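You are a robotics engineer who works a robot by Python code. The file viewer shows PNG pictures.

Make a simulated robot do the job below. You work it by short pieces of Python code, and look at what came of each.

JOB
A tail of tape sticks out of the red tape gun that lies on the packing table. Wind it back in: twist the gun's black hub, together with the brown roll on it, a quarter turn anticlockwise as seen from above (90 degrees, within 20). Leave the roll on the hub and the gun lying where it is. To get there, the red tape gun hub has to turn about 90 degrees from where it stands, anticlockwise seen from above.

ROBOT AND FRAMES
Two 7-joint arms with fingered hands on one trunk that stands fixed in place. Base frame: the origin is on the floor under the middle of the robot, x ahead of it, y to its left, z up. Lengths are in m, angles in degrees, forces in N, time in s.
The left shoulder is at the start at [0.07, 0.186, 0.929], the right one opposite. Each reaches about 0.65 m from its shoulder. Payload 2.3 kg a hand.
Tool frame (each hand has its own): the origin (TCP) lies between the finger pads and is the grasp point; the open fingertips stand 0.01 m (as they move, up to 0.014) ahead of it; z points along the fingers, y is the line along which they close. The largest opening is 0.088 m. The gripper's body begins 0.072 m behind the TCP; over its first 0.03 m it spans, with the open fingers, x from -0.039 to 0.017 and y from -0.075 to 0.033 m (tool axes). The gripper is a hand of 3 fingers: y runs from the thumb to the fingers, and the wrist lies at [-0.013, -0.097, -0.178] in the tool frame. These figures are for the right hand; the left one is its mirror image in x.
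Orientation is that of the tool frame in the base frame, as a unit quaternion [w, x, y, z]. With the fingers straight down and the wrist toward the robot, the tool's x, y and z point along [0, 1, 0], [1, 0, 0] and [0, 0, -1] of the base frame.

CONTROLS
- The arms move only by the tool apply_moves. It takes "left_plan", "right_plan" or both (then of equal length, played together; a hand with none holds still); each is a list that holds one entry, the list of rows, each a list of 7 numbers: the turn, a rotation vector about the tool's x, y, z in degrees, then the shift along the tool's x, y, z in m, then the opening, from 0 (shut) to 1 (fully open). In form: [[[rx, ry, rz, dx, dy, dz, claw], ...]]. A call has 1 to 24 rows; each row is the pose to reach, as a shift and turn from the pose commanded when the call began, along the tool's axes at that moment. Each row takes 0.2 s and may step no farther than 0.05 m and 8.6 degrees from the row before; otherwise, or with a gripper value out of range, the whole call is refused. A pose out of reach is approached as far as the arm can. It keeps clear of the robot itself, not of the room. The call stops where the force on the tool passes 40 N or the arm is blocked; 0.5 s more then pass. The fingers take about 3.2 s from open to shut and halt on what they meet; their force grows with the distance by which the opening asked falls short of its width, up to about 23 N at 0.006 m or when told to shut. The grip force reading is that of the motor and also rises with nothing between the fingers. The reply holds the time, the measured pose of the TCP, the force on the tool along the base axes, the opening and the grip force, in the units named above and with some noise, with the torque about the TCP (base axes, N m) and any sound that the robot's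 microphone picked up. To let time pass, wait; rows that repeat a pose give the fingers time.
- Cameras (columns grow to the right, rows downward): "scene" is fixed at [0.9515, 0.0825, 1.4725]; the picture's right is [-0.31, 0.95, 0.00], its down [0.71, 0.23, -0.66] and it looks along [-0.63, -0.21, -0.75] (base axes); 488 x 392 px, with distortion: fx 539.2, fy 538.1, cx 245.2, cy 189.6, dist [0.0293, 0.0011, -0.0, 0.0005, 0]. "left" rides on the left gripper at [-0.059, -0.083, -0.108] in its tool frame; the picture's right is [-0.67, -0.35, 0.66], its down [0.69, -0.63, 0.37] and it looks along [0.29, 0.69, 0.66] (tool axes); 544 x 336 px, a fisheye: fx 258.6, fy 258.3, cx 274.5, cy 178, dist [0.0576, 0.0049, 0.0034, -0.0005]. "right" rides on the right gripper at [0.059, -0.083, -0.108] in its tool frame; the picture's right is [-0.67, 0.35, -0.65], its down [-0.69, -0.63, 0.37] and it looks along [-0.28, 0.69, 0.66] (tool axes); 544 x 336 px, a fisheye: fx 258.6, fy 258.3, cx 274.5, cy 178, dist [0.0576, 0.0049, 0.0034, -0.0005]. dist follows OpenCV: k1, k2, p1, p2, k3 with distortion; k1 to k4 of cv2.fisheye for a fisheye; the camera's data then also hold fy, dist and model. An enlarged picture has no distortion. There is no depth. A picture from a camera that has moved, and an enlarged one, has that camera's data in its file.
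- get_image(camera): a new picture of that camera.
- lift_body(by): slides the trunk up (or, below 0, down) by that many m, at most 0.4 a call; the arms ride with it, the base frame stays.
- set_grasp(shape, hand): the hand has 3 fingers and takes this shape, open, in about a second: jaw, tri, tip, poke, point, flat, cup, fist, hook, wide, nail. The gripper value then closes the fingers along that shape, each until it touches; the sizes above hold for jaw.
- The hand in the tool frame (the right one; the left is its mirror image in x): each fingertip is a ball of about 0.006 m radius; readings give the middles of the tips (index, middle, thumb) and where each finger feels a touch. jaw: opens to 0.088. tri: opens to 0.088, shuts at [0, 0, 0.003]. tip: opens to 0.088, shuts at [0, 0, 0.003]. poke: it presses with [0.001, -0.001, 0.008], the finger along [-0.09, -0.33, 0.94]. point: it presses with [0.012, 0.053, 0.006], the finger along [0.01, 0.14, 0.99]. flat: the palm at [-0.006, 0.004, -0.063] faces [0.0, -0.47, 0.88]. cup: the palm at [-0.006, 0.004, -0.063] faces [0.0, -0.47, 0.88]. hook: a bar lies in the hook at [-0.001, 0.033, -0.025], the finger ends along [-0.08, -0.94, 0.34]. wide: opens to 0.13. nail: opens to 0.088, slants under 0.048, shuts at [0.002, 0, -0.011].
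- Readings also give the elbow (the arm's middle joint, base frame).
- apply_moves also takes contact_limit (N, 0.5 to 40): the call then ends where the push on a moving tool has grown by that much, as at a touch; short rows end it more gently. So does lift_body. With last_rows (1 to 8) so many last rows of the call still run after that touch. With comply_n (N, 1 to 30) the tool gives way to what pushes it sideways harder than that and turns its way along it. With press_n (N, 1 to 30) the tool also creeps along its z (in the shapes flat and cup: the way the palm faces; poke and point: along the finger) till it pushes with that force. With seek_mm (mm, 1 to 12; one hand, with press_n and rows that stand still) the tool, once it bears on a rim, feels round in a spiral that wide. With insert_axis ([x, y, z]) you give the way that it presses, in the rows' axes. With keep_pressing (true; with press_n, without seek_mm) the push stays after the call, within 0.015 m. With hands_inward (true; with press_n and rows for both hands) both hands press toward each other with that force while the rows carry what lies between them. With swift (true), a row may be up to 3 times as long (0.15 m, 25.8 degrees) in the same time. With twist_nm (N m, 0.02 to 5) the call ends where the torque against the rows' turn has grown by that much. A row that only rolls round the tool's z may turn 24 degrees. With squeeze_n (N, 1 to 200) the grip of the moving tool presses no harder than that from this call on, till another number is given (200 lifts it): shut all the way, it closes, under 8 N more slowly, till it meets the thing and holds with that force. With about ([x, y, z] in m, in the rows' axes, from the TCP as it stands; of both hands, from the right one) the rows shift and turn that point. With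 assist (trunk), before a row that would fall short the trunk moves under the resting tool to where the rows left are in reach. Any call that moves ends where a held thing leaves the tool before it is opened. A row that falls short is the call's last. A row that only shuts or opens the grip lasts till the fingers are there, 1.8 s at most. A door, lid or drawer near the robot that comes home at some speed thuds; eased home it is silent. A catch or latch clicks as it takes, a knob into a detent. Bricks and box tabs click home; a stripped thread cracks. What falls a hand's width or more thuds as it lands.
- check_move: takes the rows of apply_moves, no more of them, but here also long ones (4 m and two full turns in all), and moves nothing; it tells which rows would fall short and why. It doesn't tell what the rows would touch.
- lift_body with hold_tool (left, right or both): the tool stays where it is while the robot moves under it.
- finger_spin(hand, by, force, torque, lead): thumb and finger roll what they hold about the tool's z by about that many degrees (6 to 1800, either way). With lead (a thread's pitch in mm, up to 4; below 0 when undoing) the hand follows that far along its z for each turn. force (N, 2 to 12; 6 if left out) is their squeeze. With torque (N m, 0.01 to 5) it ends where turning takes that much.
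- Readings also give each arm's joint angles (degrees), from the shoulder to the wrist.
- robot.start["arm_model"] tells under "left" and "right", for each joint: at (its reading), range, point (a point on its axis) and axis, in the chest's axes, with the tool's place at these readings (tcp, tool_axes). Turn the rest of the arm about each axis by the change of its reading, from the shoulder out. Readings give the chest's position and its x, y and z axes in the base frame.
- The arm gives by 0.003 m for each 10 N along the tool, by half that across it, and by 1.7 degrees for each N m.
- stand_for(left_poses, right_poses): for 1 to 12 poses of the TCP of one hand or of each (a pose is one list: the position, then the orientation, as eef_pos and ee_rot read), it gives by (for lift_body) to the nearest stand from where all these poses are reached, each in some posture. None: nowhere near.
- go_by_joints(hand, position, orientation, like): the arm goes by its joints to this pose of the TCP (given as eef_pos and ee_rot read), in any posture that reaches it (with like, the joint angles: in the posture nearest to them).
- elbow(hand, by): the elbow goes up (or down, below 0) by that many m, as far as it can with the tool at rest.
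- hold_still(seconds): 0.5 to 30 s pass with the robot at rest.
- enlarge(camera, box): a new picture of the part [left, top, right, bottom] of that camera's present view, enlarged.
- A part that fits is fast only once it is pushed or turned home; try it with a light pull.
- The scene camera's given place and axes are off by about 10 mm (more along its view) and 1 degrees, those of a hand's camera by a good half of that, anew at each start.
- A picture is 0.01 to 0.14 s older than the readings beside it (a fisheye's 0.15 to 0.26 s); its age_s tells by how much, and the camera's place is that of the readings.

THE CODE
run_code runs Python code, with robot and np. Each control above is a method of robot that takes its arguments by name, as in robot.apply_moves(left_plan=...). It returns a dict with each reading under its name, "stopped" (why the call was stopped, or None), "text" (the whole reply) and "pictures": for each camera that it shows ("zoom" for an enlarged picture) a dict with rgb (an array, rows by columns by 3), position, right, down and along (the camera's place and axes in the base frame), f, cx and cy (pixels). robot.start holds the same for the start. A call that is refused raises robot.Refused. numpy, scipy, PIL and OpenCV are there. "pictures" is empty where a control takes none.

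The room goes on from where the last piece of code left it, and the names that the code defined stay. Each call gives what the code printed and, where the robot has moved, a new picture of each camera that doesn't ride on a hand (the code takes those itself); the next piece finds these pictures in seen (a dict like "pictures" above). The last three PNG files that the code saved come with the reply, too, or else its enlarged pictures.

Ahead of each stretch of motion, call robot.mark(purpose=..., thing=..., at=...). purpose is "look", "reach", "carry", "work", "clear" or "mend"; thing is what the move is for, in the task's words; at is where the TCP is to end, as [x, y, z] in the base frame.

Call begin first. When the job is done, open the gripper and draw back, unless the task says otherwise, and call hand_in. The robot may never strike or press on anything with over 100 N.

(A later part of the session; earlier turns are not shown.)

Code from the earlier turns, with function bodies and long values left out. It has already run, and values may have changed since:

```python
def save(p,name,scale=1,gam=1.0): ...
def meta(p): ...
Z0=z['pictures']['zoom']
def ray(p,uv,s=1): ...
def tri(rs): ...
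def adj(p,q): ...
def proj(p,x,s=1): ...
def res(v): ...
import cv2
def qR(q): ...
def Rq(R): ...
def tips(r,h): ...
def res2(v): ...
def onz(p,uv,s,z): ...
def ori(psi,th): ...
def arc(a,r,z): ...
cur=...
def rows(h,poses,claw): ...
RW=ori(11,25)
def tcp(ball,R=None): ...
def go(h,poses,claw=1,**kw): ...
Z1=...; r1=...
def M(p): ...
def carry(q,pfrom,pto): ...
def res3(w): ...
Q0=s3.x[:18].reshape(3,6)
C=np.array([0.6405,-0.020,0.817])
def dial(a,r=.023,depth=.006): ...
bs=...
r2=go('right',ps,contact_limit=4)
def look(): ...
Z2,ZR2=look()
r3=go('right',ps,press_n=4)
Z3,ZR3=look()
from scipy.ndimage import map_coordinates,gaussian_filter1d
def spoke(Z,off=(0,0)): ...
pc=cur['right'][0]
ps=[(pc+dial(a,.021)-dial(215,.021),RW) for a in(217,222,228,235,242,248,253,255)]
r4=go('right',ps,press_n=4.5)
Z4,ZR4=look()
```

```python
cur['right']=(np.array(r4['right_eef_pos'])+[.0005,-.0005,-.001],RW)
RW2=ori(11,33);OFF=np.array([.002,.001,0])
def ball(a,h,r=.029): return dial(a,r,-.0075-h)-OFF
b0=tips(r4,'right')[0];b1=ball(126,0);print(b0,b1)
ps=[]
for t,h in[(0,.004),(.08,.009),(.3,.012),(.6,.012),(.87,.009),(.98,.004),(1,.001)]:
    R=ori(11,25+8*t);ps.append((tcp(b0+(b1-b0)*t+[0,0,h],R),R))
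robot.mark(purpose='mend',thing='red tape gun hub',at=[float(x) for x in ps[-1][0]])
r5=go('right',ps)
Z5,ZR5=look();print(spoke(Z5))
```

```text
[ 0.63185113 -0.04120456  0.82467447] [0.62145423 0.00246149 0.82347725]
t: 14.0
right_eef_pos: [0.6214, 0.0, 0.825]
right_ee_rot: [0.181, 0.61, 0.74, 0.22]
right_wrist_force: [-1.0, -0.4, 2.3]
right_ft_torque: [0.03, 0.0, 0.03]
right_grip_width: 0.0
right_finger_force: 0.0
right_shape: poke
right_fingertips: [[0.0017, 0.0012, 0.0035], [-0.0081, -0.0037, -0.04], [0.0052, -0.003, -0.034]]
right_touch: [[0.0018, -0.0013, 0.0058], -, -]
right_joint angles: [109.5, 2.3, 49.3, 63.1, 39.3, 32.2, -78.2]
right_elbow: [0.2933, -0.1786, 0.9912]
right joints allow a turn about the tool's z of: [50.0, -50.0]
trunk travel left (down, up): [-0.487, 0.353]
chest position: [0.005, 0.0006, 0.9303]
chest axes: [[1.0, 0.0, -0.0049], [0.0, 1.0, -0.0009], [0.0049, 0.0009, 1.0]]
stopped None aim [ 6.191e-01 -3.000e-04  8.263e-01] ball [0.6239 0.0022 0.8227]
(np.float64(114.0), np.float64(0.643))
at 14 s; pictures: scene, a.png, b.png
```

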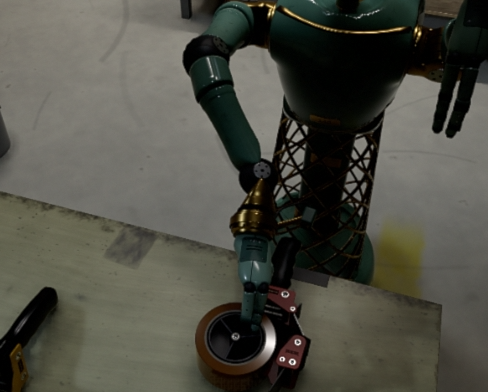

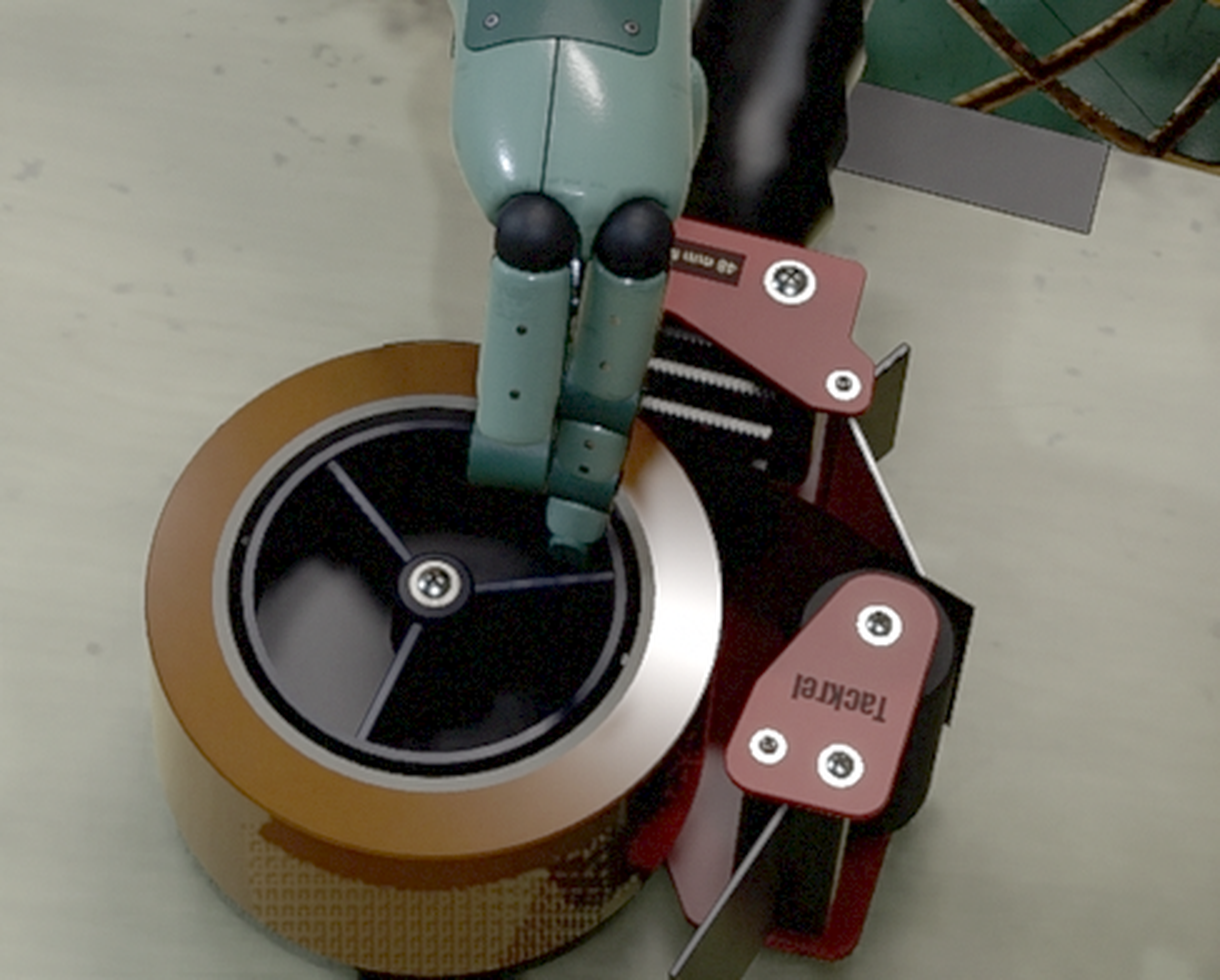

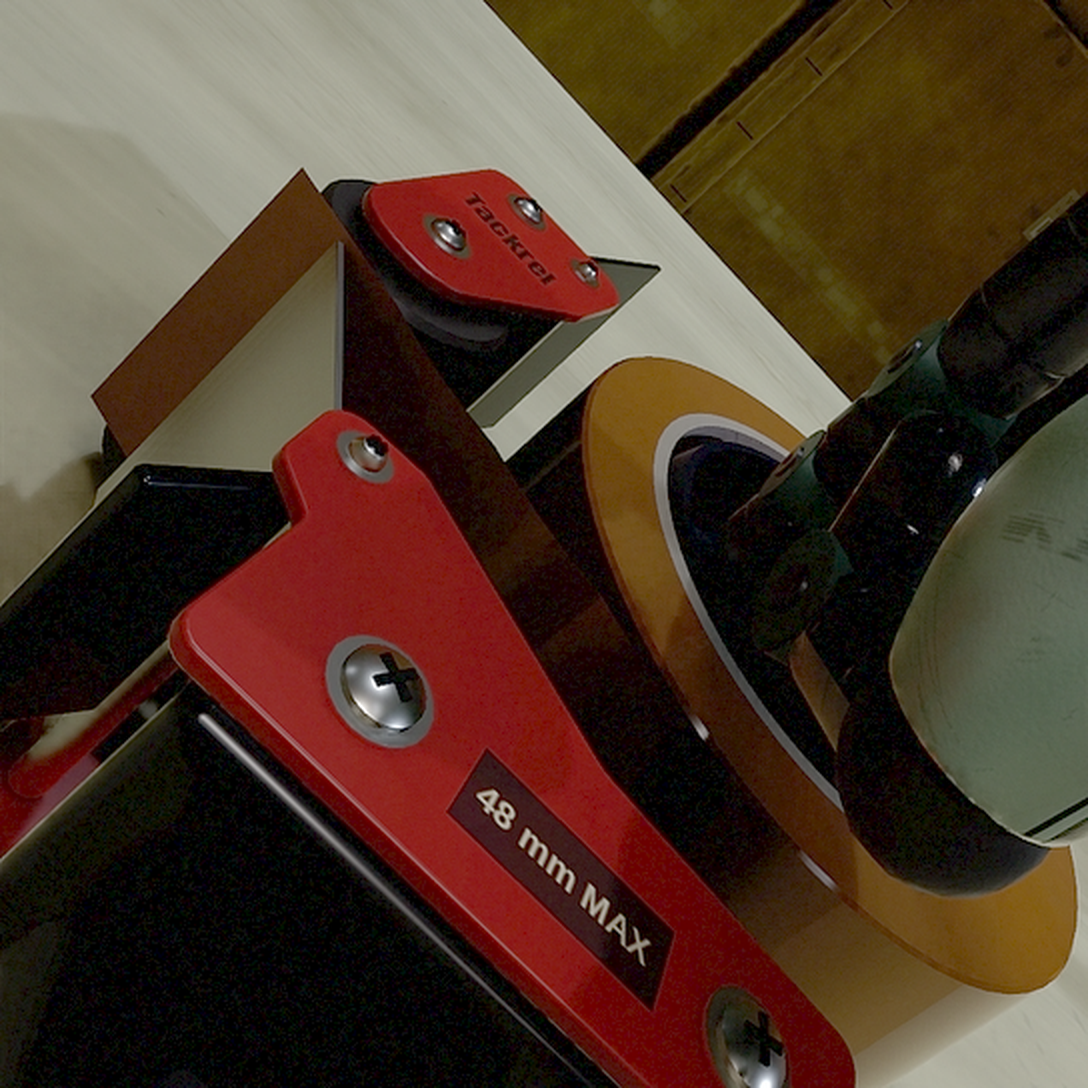

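```python
def gunshift(Z):
    out=[]
    for (u,v) in[(843,384),(878,624),(840,765)]:
        u=int(u/2.5);v=int(v/2.5)
        a=cv2.cvtColor(np.asarray(Z1['rgb']),cv2.COLOR_RGB2GRAY)[v-10:v+11,u-10:u+11]
        b=cv2.cvtColor(np.asarray(Z['rgb']),cv2.COLOR_RGB2GRAY)[v-30:v+31,u-30:u+31]
        m=cv2.matchTemplate(b,a,cv2.TM_CCOEFF_NORMED);_,mx,_,l=cv2.minMaxLoc(m);out.append((l[0]-20,l[1]-20))
    return np.array(out)
cur['right']=(np.array(r5['right_eef_pos']),RW2);pc=cur['right'][0]
path=lambda A:[(pc+dial(a,.0277)-dial(127,.0277),RW2) for a in A]
robot.mark(purpose='work',thing='red tape gun hub',at=[float(x) for x in path([196])[0][0]])
r6=go('right',path((127,128,131,136,142,148,152)),press_n=8)
Z6,ZR6=look();a6=(spoke(Z6)[0]-92)%120;print(a6,gunshift(Z6))
if 38<a6<55 and np.abs(gunshift(Z6)).max()<=3:
    rest=90-a6
    r7=go('right',path(152+rest*np.array([.06,.17,.3,.44,.58,.72,.85,.95,1])),press_n=8)
    Z7,ZR7=look();print((spoke(Z7)[0]-92)%120,gunshift(Z7))
```

```text
t: 15.9
right_eef_pos: [0.6131, -0.0098, 0.8256]
right_ee_rot: [0.183, 0.61, 0.738, 0.223]
right_wrist_force: [-0.5, 0.5, 9.8]
right_ft_torque: [0.07, -0.07, -0.03]
right_grip_width: 0.0
right_finger_force: 0.0
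right_shape: poke
right_fingertips: [[0.0019, 0.0005, 0.0016], [-0.0081, -0.0037, -0.04], [0.0052, -0.003, -0.034]]
right_touch: [[0.0045, 0.002, 0.0088], -, -]
right_joint angles: [110.2, 5.3, 49.7, 67.9, 35.3, 33.7, -75.1]
right_elbow: [0.289, -0.1902, 0.9951]
right joints allow a turn about the tool's z of: [50.0, -60.0]
trunk travel left (down, up): [-0.487, 0.353]
chest position: [0.0014, 0.0009, 0.928]
chest axes: [[1.0, -0.0004, -0.0021], [0.0004, 1.0, -0.001], [0.0021, 0.001, 1.0]]
stopped None aim [ 0.6136 -0.0091  0.8245] ball [ 0.614  -0.0077  0.8245]
47.0 [[0 0]
 [0 0]
 [0 0]]
t: 18.2
right_eef_pos: [0.6108, -0.0294, 0.8241]
right_ee_rot: [0.182, 0.61, 0.739, 0.222]
right_wrist_force: [-2.0, -0.2, 7.9]
right_ft_torque: [0.01, -0.04, 0.05]
right_grip_width: 0.0
right_finger_force: 0.1
right_shape: poke
right_fingertips: [[0.0022, -0.0012, 0.0017], [-0.0081, -0.0037, -0.04], [0.0049, -0.003, -0.0346]]
right_touch: [[0.0035, 0.0, 0.0064], -, -]
right_joint angles: [111.4, 9.9, 49.2, 72.7, 31.9, 33.6, -73.3]
right_elbow: [0.2884, -0.209, 0.9989]
right joints allow a turn about the tool's z of: [60.0, -60.0]
trunk travel left (down, up): [-0.487, 0.353]
chest position: [0.0014, 0.0009, 0.928]
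chest axes: [[1.0, 0.0, -0.002], [0.0, 1.0, -0.001], [0.002, 0.001, 1.0]]
stopped None aim [ 0.6113 -0.0293  0.8244] ball [ 0.6103 -0.0272  0.822 ]
88.5 [[0 0]
 [0 0]
 [0 0]]
at 18 s; pictures: scene, a.png, b.png
```

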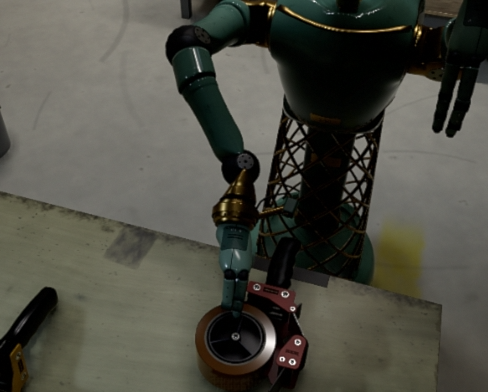

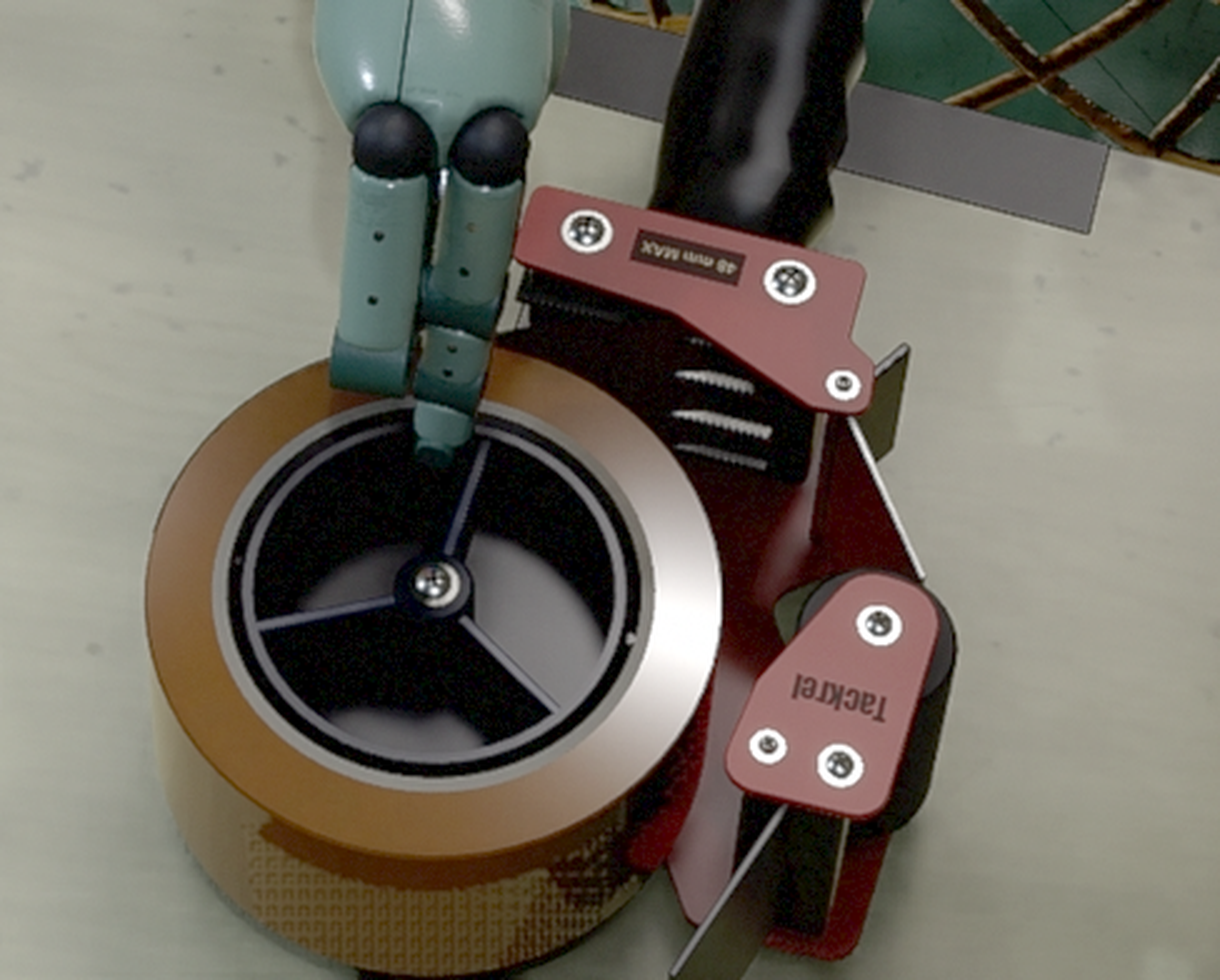

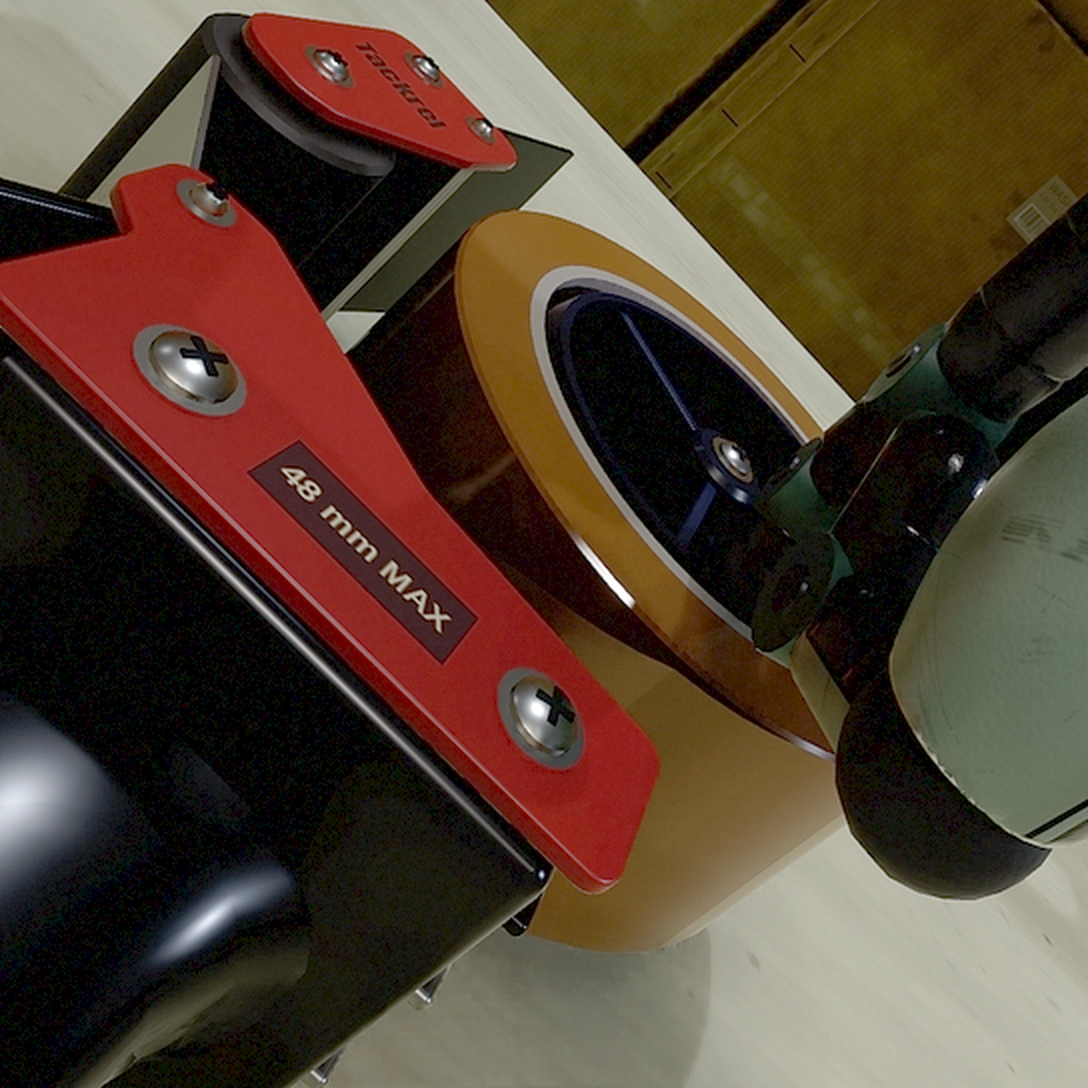

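```python
cur['right']=(np.array(r7['right_eef_pos']),RW2);pc=cur['right'][0]
D=[(0,0,.004),(0,0,.012),(-.003,-.002,.03),(-.012,-.008,.055),(-.028,-.02,.082),(-.048,-.036,.108),(-.068,-.053,.13),(-.083,-.065,.144),(-.09,-.07,.15)]
ps=[(pc+np.array(d),RW2) for d in D]
robot.mark(purpose='clear',thing='red tape gun hub',at=[float(x) for x in ps[-1][0]])
r8=go('right',ps)
Z8=robot.enlarge(camera='scene',box=[175,255,345,392])['pictures']['zoom'];save(Z8,'a.png',2.5,.55)
a8=(spoke(Z8)[0]-92)%120;print(a8,gunshift(Z8))
if abs(a8-90)<8:
    r9=robot.set_grasp(shape='jaw',hand='right');print(r9['right_grip_width'])
    Z9=robot.enlarge(camera='scene',box=[175,255,345,392])['pictures']['zoom'];save(Z9,'a.png',2.5,.55);print((spoke(Z9)[0]-92)%120,gunshift(Z9))
save(robot.enlarge(camera='left',box=[345,70,495,220])['pictures']['zoom'],'b.png',2.5,.6)
```

```text
t: 21.0
right_eef_pos: [0.5209, -0.1009, 0.9708]
right_ee_rot: [0.18, 0.61, 0.74, 0.22]
right_wrist_force: [-0.4, -1.0, 0.4]
right_ft_torque: [0.02, -0.02, 0.0]
right_grip_width: 0.0
right_finger_force: 0.0
right_shape: poke
right_fingertips: [[0.0013, 0.0004, 0.0025], [-0.0081, -0.0037, -0.04], [0.0049, -0.003, -0.0346]]
right_joint angles: [151.6, 28.8, 41.8, 103.3, 63.5, 32.4, -94.3]
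right_elbow: [0.1858, -0.2843, 1.1026]
right joints allow a turn about the tool's z of: [110.0, -10.0]
trunk travel left (down, up): [-0.487, 0.353]
chest position: [0.0034, 0.0, 0.9287]
chest axes: [[1.0, 0.0, -0.0045], [0.0, 1.0, 0.0002], [0.0045, -0.0002, 1.0]]
stopped None aim [ 0.5208 -0.0994  0.9741] ball [ 0.5223 -0.0993  0.9689]
89.5 [[0 0]
 [0 0]
 [0 0]]
0.0812
89.5 [[0 0]
 [0 0]
 [0 0]]
at 22 s; pictures: scene, a.png, b.png
```

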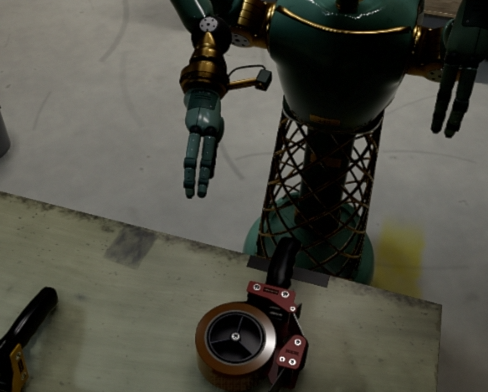

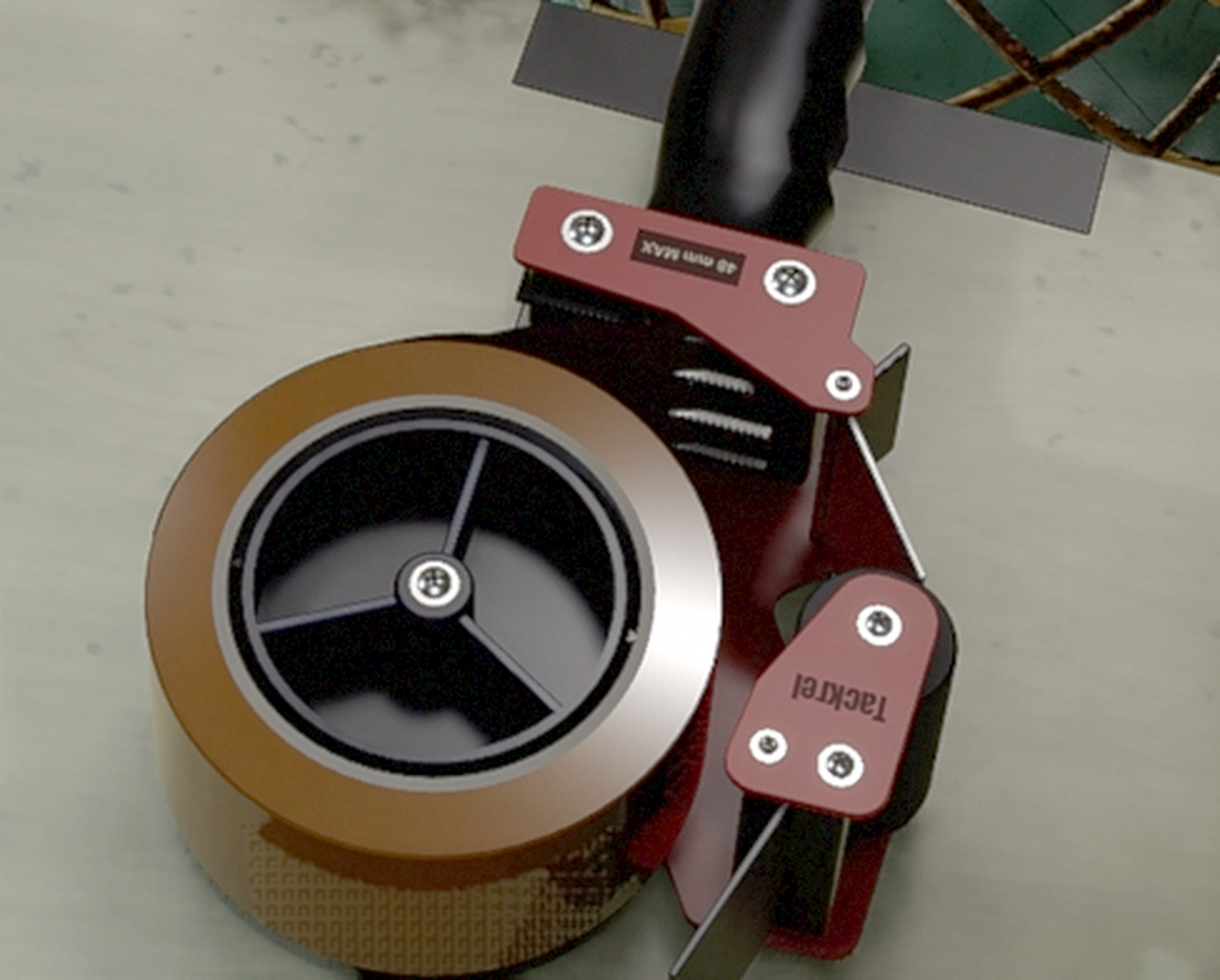

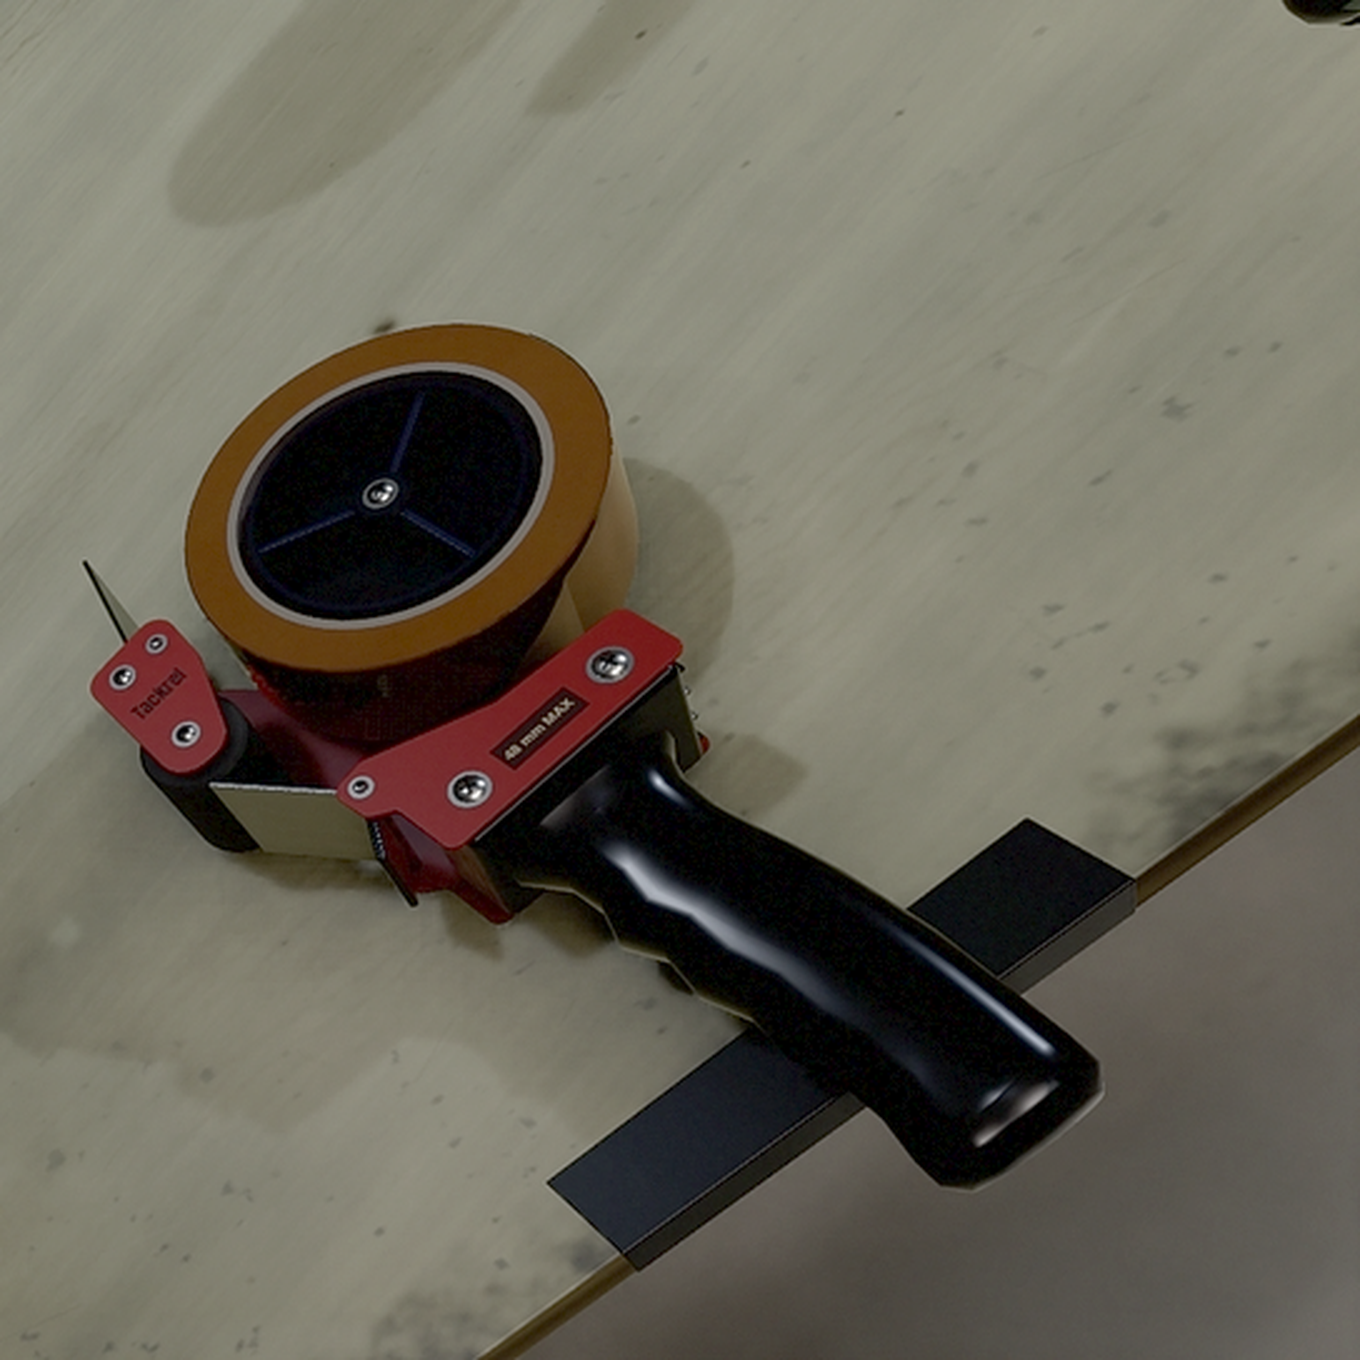

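Request:
hand_in()

```text
Handed in.
```

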